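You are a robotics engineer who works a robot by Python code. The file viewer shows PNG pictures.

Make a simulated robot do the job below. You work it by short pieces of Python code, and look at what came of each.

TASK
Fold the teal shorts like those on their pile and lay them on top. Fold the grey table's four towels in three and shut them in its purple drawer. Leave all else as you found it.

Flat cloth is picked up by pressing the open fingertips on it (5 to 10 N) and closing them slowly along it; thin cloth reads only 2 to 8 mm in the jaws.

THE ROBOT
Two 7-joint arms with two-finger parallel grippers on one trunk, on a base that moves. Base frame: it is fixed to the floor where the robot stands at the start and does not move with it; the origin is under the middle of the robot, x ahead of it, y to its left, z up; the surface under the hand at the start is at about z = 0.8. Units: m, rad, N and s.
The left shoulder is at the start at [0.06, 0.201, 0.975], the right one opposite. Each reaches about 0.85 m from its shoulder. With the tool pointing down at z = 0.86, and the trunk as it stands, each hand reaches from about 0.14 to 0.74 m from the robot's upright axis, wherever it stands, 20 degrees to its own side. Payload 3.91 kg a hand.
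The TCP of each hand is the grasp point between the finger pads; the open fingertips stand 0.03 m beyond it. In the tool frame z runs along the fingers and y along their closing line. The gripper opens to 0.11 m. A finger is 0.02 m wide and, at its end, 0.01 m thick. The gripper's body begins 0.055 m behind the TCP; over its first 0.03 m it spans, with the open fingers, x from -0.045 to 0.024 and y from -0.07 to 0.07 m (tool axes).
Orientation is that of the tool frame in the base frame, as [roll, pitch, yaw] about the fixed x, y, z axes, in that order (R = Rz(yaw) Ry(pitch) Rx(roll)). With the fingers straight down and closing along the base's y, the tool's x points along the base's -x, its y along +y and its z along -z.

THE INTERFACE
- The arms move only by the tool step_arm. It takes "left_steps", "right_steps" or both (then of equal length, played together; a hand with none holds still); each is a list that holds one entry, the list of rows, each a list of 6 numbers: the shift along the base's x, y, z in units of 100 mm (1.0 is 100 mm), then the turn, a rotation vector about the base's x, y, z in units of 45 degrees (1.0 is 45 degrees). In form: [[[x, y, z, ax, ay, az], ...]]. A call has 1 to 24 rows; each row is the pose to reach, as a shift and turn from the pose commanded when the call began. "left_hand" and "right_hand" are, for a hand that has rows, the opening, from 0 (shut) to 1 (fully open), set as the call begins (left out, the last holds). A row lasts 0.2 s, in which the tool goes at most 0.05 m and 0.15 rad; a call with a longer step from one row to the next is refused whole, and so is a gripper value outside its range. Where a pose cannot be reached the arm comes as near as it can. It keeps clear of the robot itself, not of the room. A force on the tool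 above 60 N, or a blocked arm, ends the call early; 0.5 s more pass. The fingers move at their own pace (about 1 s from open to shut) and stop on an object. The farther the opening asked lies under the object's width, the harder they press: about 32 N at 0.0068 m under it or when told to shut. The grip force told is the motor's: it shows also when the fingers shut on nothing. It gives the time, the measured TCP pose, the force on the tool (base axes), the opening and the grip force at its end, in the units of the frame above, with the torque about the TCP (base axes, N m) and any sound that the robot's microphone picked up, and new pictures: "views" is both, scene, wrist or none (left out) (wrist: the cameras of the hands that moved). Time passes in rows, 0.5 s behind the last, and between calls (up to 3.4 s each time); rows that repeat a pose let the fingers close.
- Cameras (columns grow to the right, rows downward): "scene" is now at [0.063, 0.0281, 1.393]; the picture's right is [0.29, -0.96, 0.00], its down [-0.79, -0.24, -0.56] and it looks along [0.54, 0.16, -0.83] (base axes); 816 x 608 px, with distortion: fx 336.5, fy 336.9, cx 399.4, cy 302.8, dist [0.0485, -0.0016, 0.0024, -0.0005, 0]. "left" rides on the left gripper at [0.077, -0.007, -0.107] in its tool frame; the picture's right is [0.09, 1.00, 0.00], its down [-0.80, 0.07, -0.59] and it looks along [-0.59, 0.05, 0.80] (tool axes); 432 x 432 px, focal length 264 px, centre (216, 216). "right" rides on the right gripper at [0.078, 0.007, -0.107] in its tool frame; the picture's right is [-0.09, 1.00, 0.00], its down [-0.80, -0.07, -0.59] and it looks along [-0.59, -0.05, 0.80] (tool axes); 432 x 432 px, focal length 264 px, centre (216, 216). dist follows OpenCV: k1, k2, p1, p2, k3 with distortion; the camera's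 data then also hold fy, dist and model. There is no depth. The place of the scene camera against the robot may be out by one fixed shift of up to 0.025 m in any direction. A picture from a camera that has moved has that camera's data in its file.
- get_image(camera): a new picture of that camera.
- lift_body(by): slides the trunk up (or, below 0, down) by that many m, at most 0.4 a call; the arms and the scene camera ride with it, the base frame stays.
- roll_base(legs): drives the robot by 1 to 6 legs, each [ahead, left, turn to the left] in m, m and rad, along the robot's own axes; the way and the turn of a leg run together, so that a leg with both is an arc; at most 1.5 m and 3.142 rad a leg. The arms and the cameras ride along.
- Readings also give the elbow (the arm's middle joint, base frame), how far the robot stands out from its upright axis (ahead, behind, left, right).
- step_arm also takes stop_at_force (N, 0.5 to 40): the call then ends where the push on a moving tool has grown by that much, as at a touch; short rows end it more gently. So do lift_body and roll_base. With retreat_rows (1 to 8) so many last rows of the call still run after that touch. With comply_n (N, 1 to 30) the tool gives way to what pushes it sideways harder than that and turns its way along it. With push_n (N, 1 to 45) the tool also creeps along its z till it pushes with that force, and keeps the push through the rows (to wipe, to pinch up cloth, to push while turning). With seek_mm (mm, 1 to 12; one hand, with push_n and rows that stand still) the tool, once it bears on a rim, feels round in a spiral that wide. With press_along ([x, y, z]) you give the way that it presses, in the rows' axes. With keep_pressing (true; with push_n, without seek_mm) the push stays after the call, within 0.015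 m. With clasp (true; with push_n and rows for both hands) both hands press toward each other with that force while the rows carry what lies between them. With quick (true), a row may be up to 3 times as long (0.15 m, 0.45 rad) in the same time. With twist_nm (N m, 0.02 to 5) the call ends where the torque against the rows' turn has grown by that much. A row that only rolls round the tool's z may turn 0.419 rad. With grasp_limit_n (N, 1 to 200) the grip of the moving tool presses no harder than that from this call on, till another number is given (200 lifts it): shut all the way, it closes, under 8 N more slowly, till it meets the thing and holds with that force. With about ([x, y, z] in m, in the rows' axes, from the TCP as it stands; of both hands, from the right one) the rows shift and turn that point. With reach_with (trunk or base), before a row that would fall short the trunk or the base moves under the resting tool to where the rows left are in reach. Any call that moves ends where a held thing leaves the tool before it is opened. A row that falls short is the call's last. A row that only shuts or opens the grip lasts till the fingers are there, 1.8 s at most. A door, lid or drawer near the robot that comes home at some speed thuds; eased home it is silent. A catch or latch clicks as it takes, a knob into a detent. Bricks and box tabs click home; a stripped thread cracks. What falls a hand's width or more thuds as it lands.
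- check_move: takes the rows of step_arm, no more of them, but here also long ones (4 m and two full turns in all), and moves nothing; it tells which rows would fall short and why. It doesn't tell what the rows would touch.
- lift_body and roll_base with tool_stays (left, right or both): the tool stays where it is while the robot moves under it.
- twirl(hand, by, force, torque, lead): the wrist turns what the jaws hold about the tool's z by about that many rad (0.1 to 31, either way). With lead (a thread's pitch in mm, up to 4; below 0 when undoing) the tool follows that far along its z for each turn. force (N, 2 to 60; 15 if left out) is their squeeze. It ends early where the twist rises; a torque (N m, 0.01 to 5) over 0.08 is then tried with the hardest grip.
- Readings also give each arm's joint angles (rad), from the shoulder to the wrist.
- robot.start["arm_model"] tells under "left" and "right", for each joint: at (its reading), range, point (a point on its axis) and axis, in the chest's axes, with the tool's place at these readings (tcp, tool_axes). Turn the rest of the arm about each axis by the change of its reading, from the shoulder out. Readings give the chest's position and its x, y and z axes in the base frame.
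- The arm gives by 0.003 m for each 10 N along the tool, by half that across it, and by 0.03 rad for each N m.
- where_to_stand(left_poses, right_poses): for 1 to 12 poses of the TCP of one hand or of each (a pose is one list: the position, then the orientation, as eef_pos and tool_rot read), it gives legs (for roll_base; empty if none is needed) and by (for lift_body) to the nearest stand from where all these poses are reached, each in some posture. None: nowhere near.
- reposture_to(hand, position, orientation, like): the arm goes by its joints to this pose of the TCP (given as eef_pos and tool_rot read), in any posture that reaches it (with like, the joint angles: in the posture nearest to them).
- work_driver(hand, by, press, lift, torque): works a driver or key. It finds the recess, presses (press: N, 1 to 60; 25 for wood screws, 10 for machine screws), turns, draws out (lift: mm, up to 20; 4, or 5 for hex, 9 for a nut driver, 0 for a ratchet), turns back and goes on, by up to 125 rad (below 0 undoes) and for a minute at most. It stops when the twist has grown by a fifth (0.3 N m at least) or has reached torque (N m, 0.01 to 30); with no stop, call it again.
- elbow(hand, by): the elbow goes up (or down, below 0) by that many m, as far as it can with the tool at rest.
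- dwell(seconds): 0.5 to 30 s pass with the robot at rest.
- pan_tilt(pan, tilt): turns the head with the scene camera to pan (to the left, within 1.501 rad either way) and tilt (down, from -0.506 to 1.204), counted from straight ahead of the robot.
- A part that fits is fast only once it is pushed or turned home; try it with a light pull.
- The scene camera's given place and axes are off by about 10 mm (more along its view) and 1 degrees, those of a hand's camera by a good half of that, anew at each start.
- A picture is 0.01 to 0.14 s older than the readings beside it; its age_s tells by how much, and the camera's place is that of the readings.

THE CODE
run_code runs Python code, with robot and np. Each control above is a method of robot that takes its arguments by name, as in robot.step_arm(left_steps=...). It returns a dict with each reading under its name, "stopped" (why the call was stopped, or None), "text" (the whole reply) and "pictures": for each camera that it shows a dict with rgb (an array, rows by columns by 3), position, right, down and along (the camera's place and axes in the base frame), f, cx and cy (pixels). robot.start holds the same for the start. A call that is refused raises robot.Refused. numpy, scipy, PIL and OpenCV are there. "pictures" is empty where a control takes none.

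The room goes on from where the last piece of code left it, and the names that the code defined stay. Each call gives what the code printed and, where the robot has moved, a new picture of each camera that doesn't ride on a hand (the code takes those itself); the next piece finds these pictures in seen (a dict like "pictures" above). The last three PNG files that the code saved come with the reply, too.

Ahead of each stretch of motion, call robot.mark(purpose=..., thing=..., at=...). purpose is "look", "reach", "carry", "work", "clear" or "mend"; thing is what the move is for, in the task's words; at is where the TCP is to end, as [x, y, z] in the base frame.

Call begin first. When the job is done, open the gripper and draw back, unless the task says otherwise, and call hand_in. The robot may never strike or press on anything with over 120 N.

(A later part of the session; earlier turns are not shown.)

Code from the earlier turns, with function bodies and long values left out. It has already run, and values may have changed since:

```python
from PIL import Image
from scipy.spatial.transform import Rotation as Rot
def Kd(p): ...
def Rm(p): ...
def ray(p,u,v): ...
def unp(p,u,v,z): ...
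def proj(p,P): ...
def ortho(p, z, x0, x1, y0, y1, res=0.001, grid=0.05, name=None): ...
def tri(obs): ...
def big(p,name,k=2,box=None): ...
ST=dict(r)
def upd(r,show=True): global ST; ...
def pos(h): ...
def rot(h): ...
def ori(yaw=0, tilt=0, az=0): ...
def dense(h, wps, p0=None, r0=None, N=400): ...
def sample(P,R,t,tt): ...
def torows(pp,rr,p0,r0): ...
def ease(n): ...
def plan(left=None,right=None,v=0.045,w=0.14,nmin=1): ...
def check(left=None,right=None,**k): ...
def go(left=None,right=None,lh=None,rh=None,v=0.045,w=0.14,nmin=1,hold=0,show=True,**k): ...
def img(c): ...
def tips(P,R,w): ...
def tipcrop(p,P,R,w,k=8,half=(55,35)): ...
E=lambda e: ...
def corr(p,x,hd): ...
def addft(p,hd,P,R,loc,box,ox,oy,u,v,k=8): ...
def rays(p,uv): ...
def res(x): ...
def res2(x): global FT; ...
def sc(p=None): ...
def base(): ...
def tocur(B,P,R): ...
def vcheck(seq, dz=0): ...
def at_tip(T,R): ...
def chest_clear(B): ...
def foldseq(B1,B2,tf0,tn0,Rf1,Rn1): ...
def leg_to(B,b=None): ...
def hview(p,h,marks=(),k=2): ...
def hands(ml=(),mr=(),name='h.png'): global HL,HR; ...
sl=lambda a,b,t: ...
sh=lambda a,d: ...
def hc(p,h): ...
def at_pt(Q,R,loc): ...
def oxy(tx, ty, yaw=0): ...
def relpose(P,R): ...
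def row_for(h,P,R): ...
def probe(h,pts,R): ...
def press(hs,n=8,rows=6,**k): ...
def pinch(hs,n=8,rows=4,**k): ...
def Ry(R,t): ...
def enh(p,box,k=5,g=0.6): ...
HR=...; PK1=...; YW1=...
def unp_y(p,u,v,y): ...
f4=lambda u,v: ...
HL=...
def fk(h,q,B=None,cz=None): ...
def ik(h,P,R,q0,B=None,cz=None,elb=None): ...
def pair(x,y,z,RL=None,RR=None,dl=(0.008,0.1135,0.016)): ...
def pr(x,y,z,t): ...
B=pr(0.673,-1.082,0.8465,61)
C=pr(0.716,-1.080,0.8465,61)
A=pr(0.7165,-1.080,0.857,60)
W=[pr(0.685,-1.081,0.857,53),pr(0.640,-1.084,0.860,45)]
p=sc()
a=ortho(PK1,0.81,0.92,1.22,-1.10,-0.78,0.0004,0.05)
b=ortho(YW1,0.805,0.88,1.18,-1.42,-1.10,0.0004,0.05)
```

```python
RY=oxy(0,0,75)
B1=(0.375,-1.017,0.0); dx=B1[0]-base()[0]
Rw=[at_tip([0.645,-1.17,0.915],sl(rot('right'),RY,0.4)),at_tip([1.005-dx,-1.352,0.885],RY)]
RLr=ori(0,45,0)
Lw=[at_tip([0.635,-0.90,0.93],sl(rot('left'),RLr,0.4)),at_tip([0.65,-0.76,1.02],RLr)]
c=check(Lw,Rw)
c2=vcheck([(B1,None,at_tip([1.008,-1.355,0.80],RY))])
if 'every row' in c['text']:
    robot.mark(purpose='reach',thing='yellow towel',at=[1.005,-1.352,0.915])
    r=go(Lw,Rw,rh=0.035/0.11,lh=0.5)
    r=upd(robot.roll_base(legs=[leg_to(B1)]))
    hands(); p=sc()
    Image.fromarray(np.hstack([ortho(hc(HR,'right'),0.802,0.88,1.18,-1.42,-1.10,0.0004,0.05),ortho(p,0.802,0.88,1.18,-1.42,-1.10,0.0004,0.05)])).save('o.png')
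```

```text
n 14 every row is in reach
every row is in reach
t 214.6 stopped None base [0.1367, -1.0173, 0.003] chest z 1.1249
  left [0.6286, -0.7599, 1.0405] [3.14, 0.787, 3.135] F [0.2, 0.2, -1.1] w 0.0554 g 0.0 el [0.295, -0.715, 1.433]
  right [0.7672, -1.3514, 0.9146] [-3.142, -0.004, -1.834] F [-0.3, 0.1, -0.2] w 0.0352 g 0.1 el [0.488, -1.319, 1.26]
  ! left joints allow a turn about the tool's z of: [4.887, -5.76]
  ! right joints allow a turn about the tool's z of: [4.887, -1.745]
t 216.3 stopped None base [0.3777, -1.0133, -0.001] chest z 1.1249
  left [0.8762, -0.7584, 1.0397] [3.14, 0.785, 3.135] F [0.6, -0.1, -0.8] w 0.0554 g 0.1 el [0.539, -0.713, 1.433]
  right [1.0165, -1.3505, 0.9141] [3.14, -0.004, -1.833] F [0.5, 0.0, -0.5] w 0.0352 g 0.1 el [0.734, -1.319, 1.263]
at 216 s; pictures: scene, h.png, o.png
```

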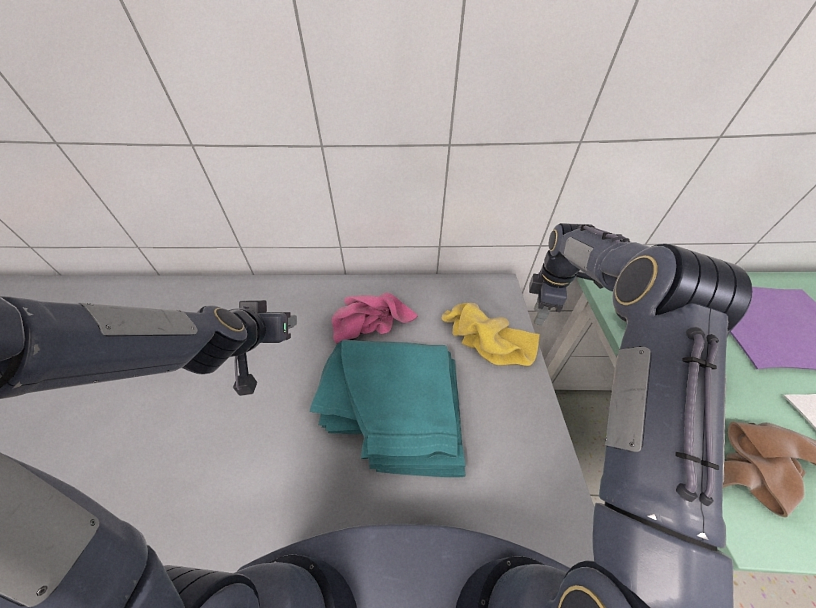

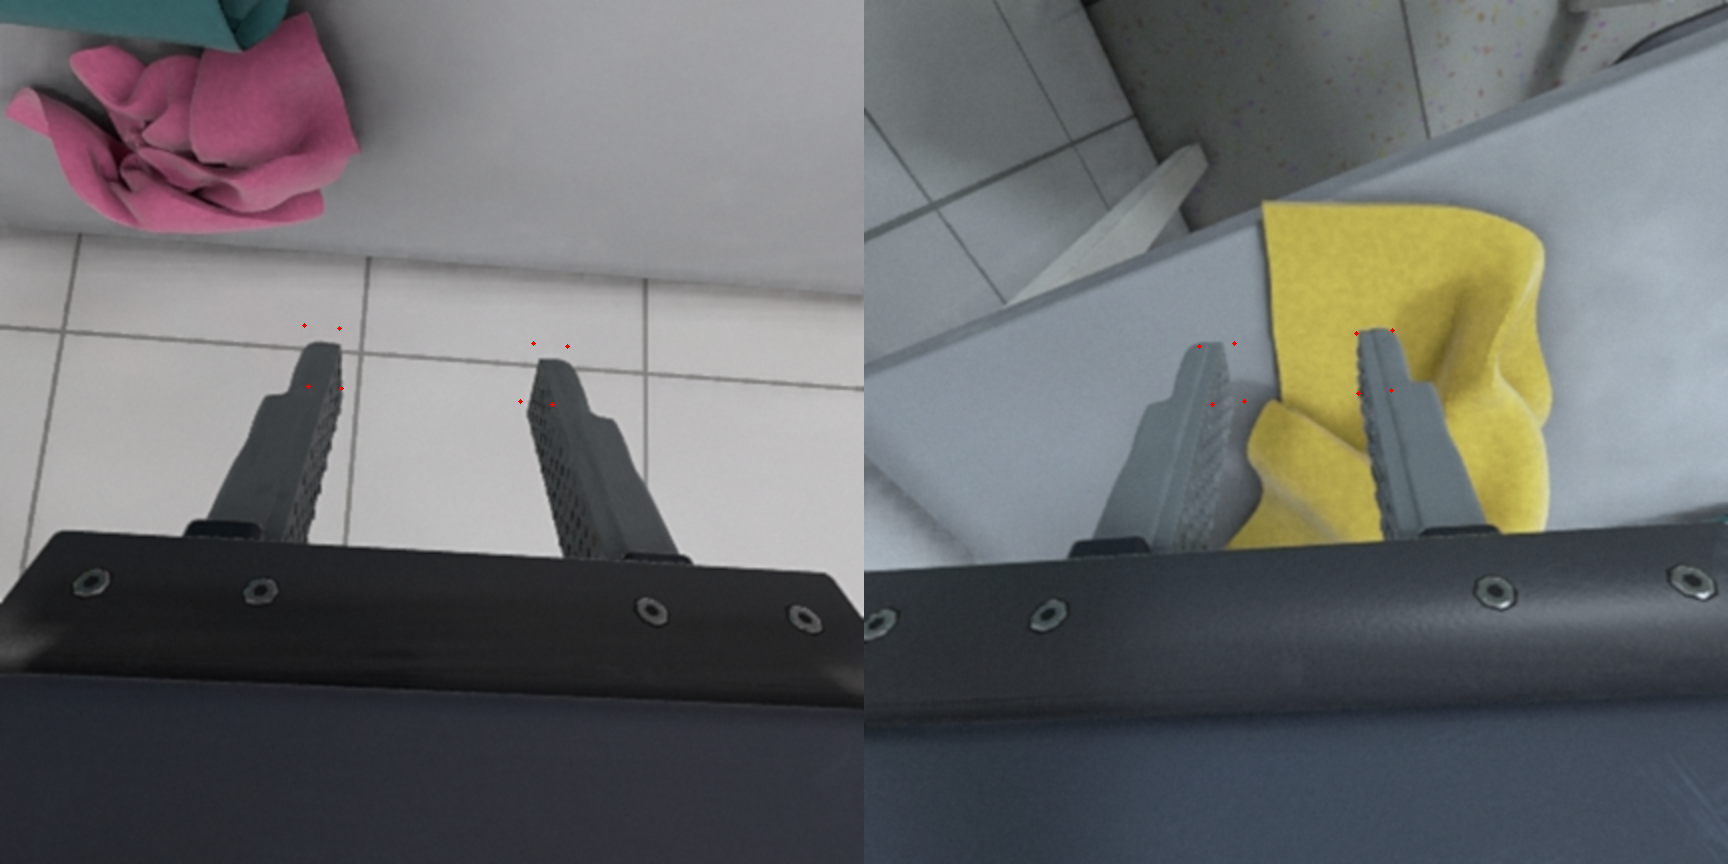

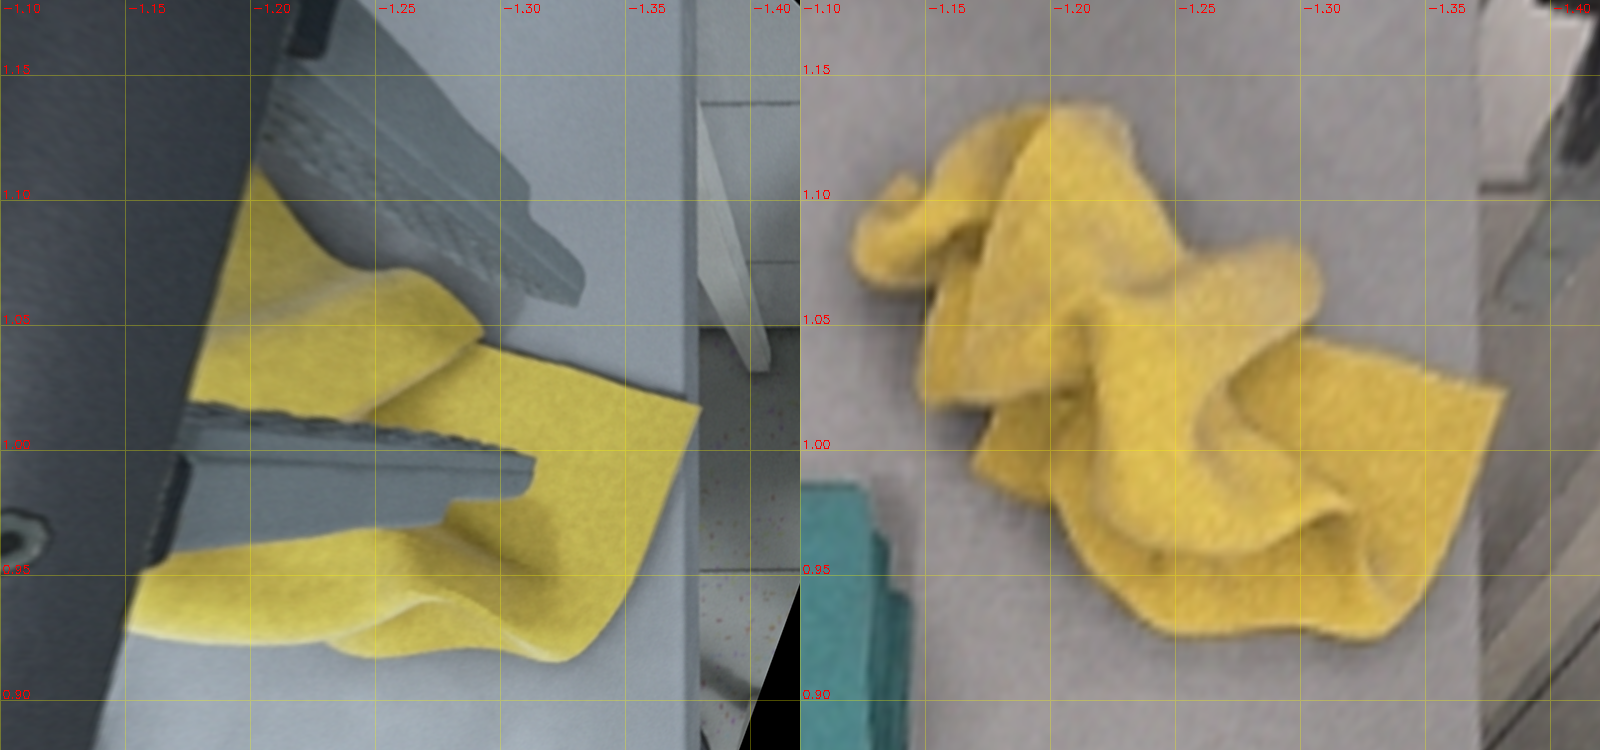

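```python
T=at_tip([1.0112,-1.352,0.807],RY)
robot.mark(purpose='reach',thing='yellow towel',at=[float(x) for x in T[0]])
r=go(None,[T],v=0.035)
r=press(['right'],7,4)
hands(name='h0.png')
r=pinch(['right'],7,2)
hands()
```

```text
t 217.4 stopped None base [0.3782, -1.0133, -0.001] chest z 1.1249
  left [0.8754, -0.7584, 1.0403] [3.14, 0.787, 3.135] F [0.0, 0.5, -1.3] w 0.0554 g 0.0 el [0.541, -0.714, 1.433]
  right [1.0101, -1.3516, 0.8376] [3.14, -0.004, -1.833] F [-0.1, -0.1, 0.0] w 0.0352 g 0.0 el [0.751, -1.322, 1.218]
  ! right joints allow a turn about the tool's z of: [4.887, -1.745]
t 218.3 stopped None base [0.3781, -1.0132, -0.001] chest z 1.1251
  left [0.875, -0.7581, 1.0403] [3.14, 0.787, 3.135] F [0.2, 0.4, -1.1] w 0.0554 g 0.1 el [0.542, -0.714, 1.433]
  right [1.0105, -1.3521, 0.8333] [3.14, -0.004, -1.833] F [-1.6, 1.0, 7.7] w 0.0355 g 0.9 el [0.752, -1.322, 1.213]
  ! right joints allow a turn about the tool's z of: [4.887, -1.745]
t 219.3 stopped None base [0.3781, -1.0133, -0.001] chest z 1.1249
  left [0.8751, -0.7581, 1.0403] [3.14, 0.787, 3.135] F [0.1, 0.4, -0.9] w 0.0554 g 0.0 el [0.542, -0.714, 1.433]
  right [1.0107, -1.3523, 0.8337] [-3.138, -0.002, -1.833] F [-2.0, 0.6, 6.8] w 0.0045 g 31.8 el [0.751, -1.322, 1.215]
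  ! right joints allow a turn about the tool's z of: [4.887, -1.745]
at 220 s; pictures: scene, h0.png, h.png
```

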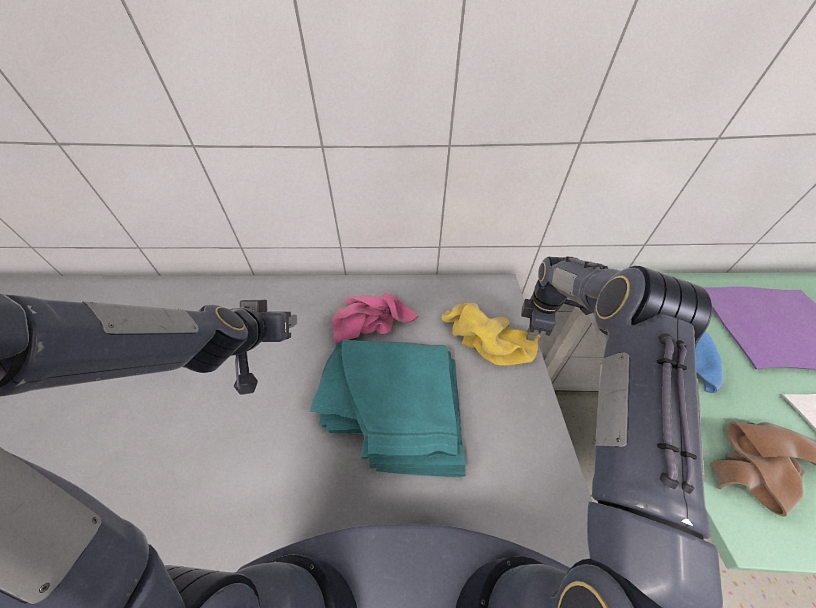

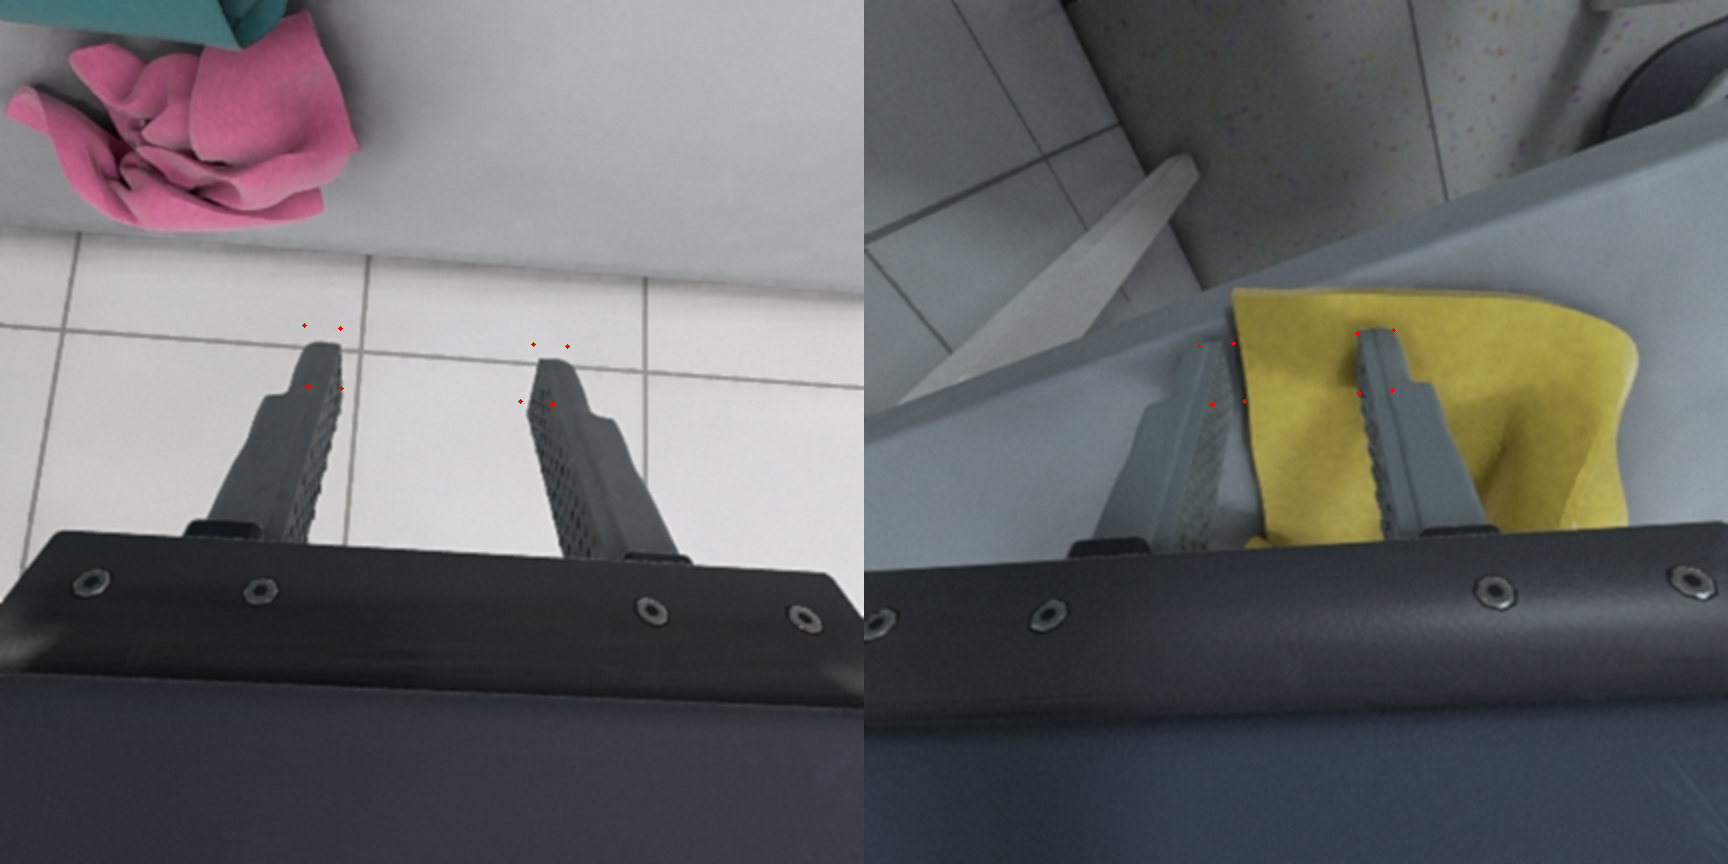

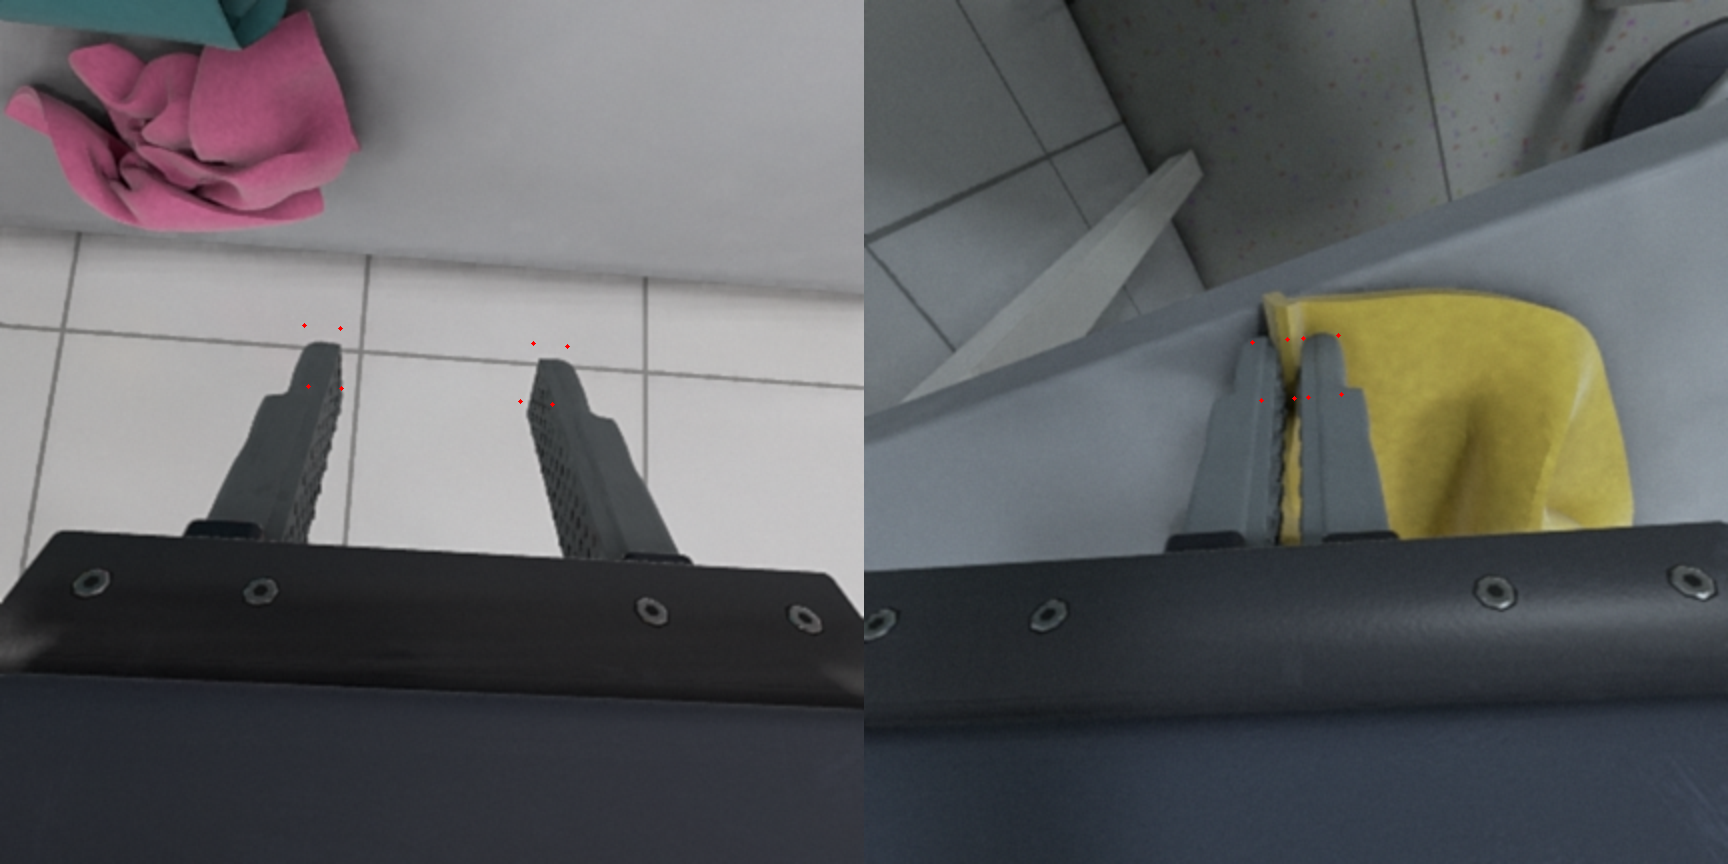

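```python
def fo(f,x):
    f=np.array(f,float);f/=np.linalg.norm(f);x=np.array(x,float);x-=f*(x@f);x/=np.linalg.norm(x)
    return Rot.from_matrix(np.stack([x,np.cross(f,x),f],1))
def tip(h): return pos(h)+rot(h).apply([0,0,0.03])
RH=fo([0.94,0.1,-0.34],[0.2,-0.55,0.8])
Rw=[at_tip([1.008,-1.345,0.88],RY),at_tip([1.0,-1.31,1.05],sl(RY,RH,0.4)),at_tip([0.98,-1.28,1.22],sl(RY,RH,0.8)),at_tip([0.96,-1.25,1.36],RH)]
c=check(None,Rw)
if 'every row' in c['text']:
    robot.mark(purpose='work',thing='yellow towel',at=[float(x) for x in Rw[-1][0]])
    r=go(None,Rw)
    p=sc(); big(p,'s.png',2,(250,0,816,500)); hands()
```

```text
n 17 every row is in reach
t 224.9 stopped None base [0.3781, -1.0133, -0.001] chest z 1.1249
  left [0.8754, -0.7582, 1.0402] [3.14, 0.787, 3.135] F [-0.1, 0.5, -0.6] w 0.0554 g 0.0 el [0.543, -0.714, 1.432]
  right [0.9322, -1.2529, 1.3671] [-2.135, -0.871, -1.011] F [0.2, 0.2, -1.3] w 0.0042 g 32.1 el [0.433, -1.335, 1.441]
  ! right joints allow a turn about the tool's z of: [5.236, -0.698]
at 227 s; pictures: scene, s.png, h.png
```

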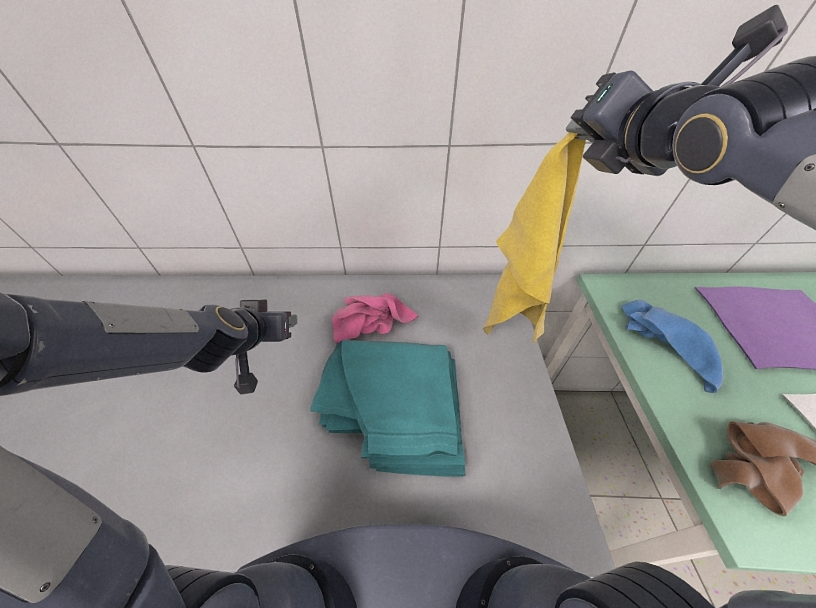

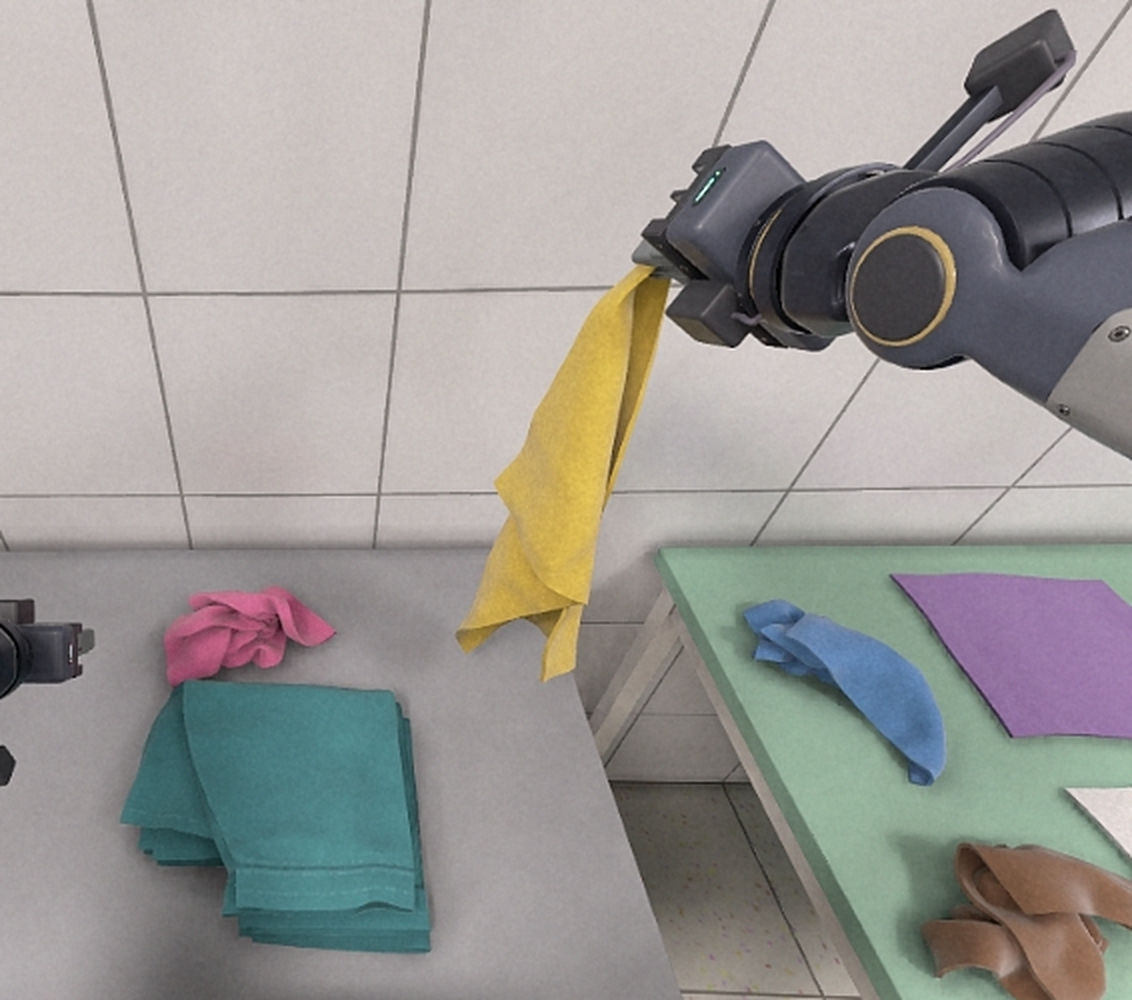

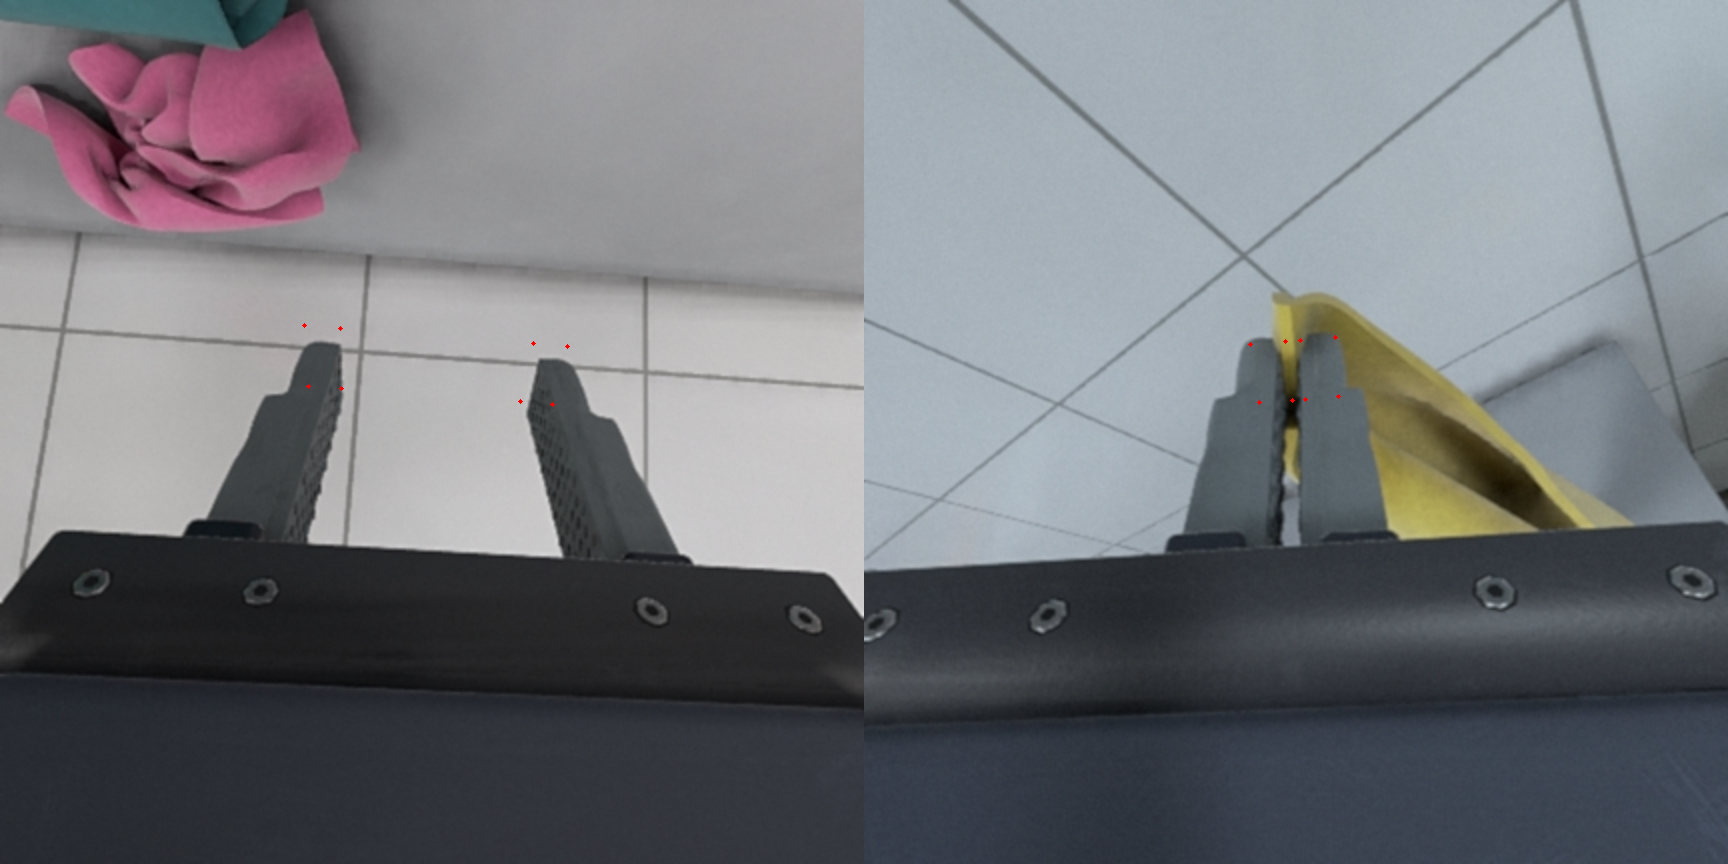

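```python
p=sc(); PS=p
Image.fromarray(enh(p,(460,120,620,350),5,0.9)).save('s.png')
G=tip('right'); r_=ray(p,497,242); r_/=np.linalg.norm(r_); o_=np.array(p['position'])
for t in np.arange(0.55,0.85,0.02):
    P=o_+t*r_; print(round(t,2),P.round(3),np.linalg.norm(P-G).round(3))
print(G,o_)
```

```text
0.55 [ 0.881 -1.158  1.227] 0.178
0.57 [ 0.896 -1.163  1.215] 0.178
0.59 [ 0.911 -1.168  1.203] 0.181
0.61 [ 0.927 -1.173  1.191] 0.186
0.63 [ 0.942 -1.179  1.179] 0.192
0.65 [ 0.957 -1.184  1.167] 0.201
0.67 [ 0.972 -1.189  1.155] 0.211
0.69 [ 0.988 -1.194  1.144] 0.222
0.71 [ 1.003 -1.199  1.132] 0.235
0.73 [ 1.018 -1.205  1.12 ] 0.248
0.75 [ 1.033 -1.21   1.108] 0.262
0.77 [ 1.048 -1.215  1.096] 0.277
0.79 [ 1.064 -1.22   1.084] 0.293
0.81 [ 1.079 -1.226  1.072] 0.309
0.83 [ 1.094 -1.231  1.06 ] 0.326
[ 0.96019759 -1.24983735  1.35676777] [ 0.46234047 -1.01398733  1.55319664]
at 230 s; pictures: s.png
```

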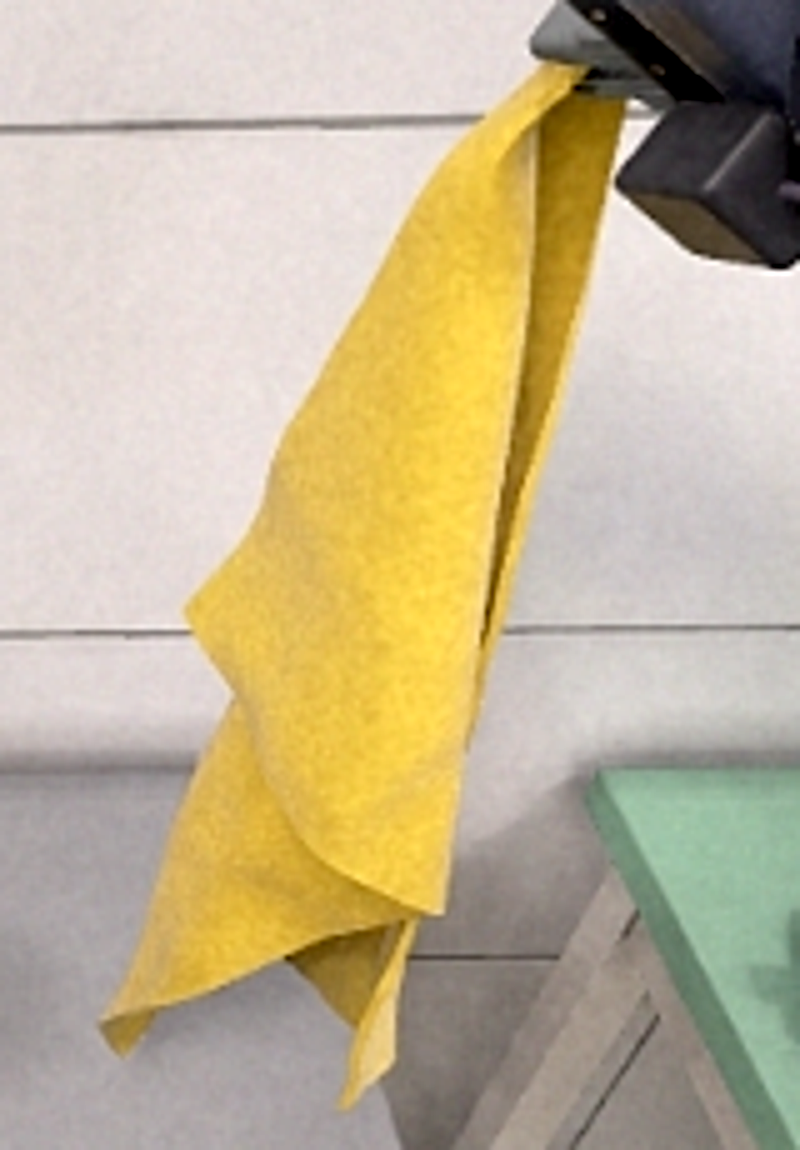

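```python
RG=fo([0.12,-0.97,-0.2],[0,0,-1])
Lw=[at_tip([0.95,-0.90,1.08],sl(rot('left'),RG,0.55)),at_tip([0.975,-1.08,1.135],RG)]
c=check(Lw,None)
if 'every row' in c['text']:
    robot.mark(purpose='reach',thing='yellow towel',at=[0.99,-1.18,1.135])
    r=go(Lw,None,lh=0.4)
    p=sc(); big(p,'s.png',2,(250,0,816,500)); hands()
```

```text
n 13 every row is in reach
t 234.4 stopped None base [0.3781, -1.0133, -0.001] chest z 1.1249
  left [0.9711, -1.051, 1.1411] [-3.138, 1.368, 1.696] F [1.3, 0.1, -1.0] w 0.0445 g 0.0 el [0.727, -0.631, 1.146]
  right [0.9314, -1.2528, 1.3669] [-2.135, -0.871, -1.011] F [-0.3, 0.1, -1.4] w 0.0042 g 31.9 el [0.431, -1.335, 1.441]
  ! left joints allow a turn about the tool's z of: [2.269, -5.061]
at 235 s; pictures: scene, s.png, h.png
```

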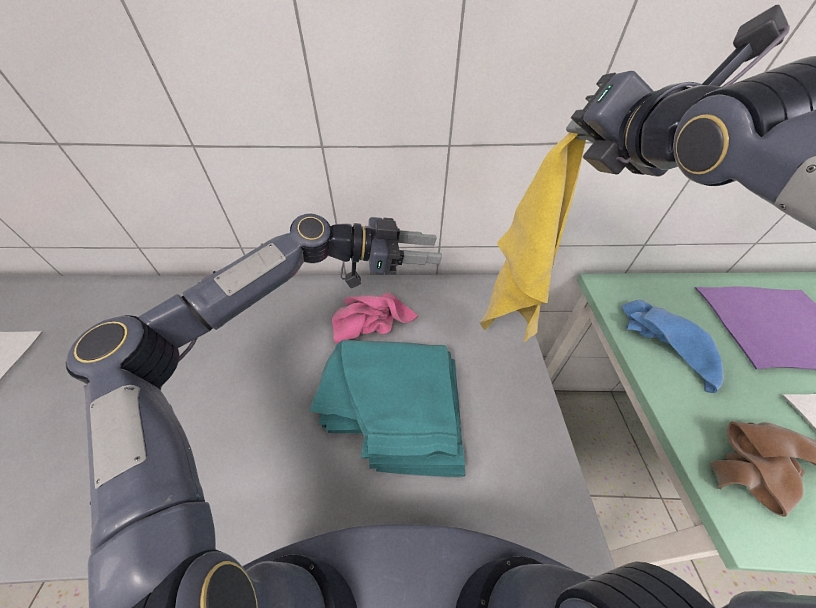

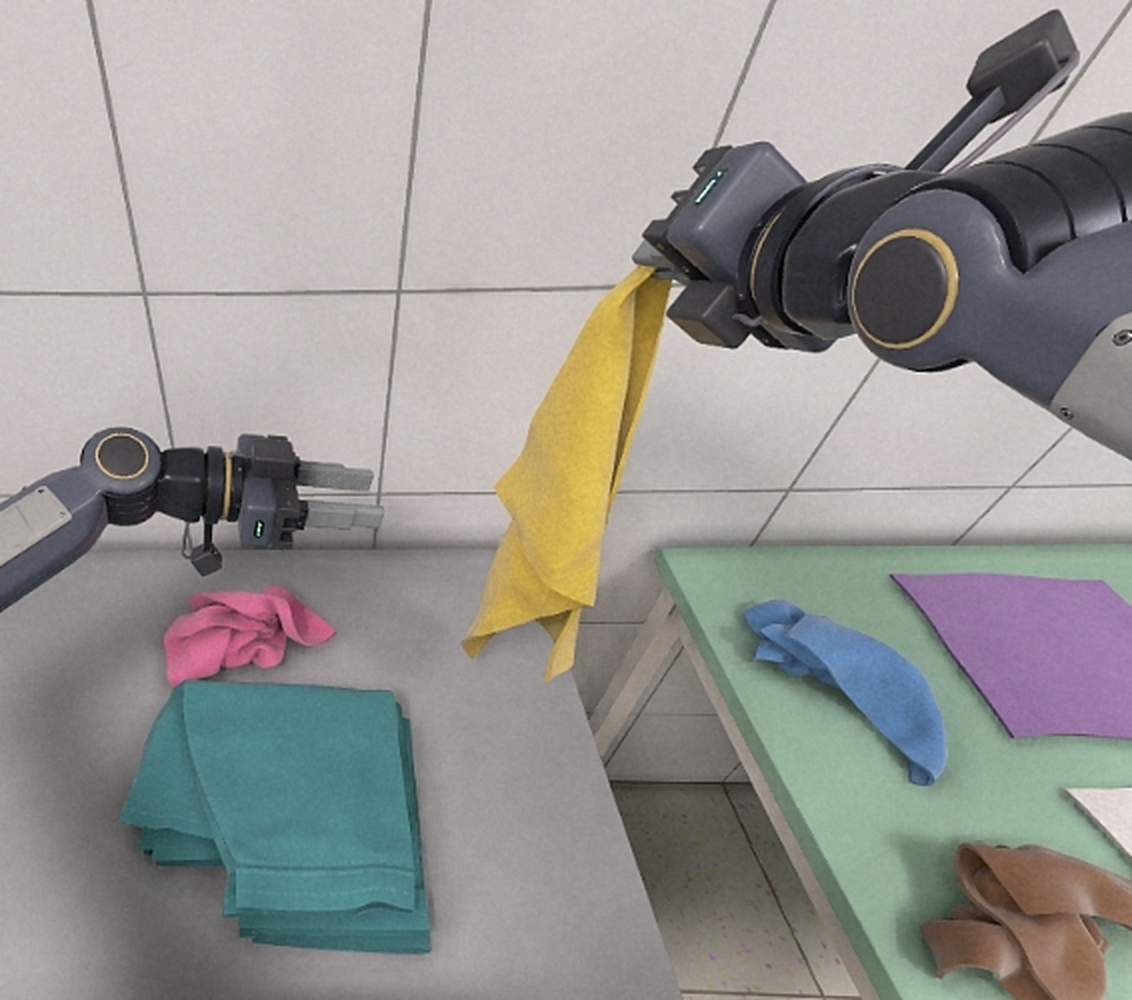

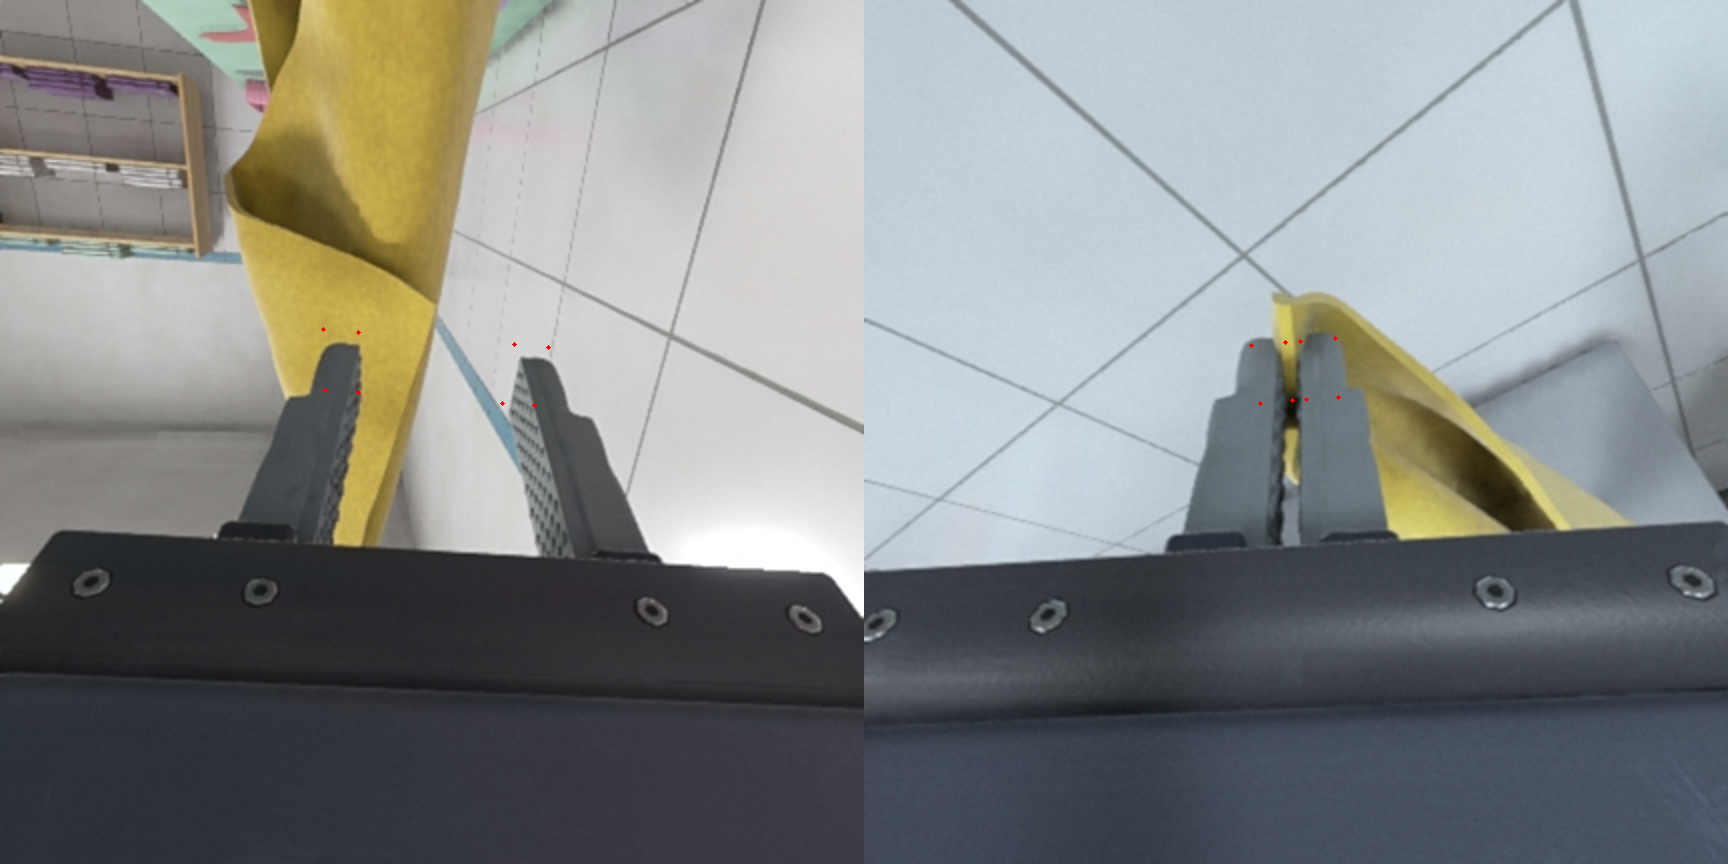

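```python
p=sc(); hands(); q=hc(HL,'left')
Image.fromarray(np.hstack([enh(p,(480,180,580,320),7,0.9),enh(q,(100,60,260,284),980/224,0.9)])).save('s.png')
def curve3(p,A,q,B):
    # points of polyline A in p matched on polyline B in q
    B=np.array(B,float); Bd=np.vstack([np.linspace(B[i],B[i+1],30) for i in range(len(B)-1)]); out=[]
    for u,v in A:
        best=None
        for b in Bd:
            P,e=tri([(p,u,v),(q,b[0],b[1])]); s=sum(np.abs(x).sum() for x in e)
            if best is None or s<best[0]: best=(s,P)
        out.append(best[1]); print((u,v),best[1].round(3),round(best[0],1))
    return np.array(out)
print(tri([(p,498,243.5),(q,217.5,151)]))
```

```text
(array([ 0.99226739, -1.1990146 ,  1.13450747]), [array([0.2, 0.8]), array([0.9, 1.2])])
at 235 s; pictures: h.png, s.png
```

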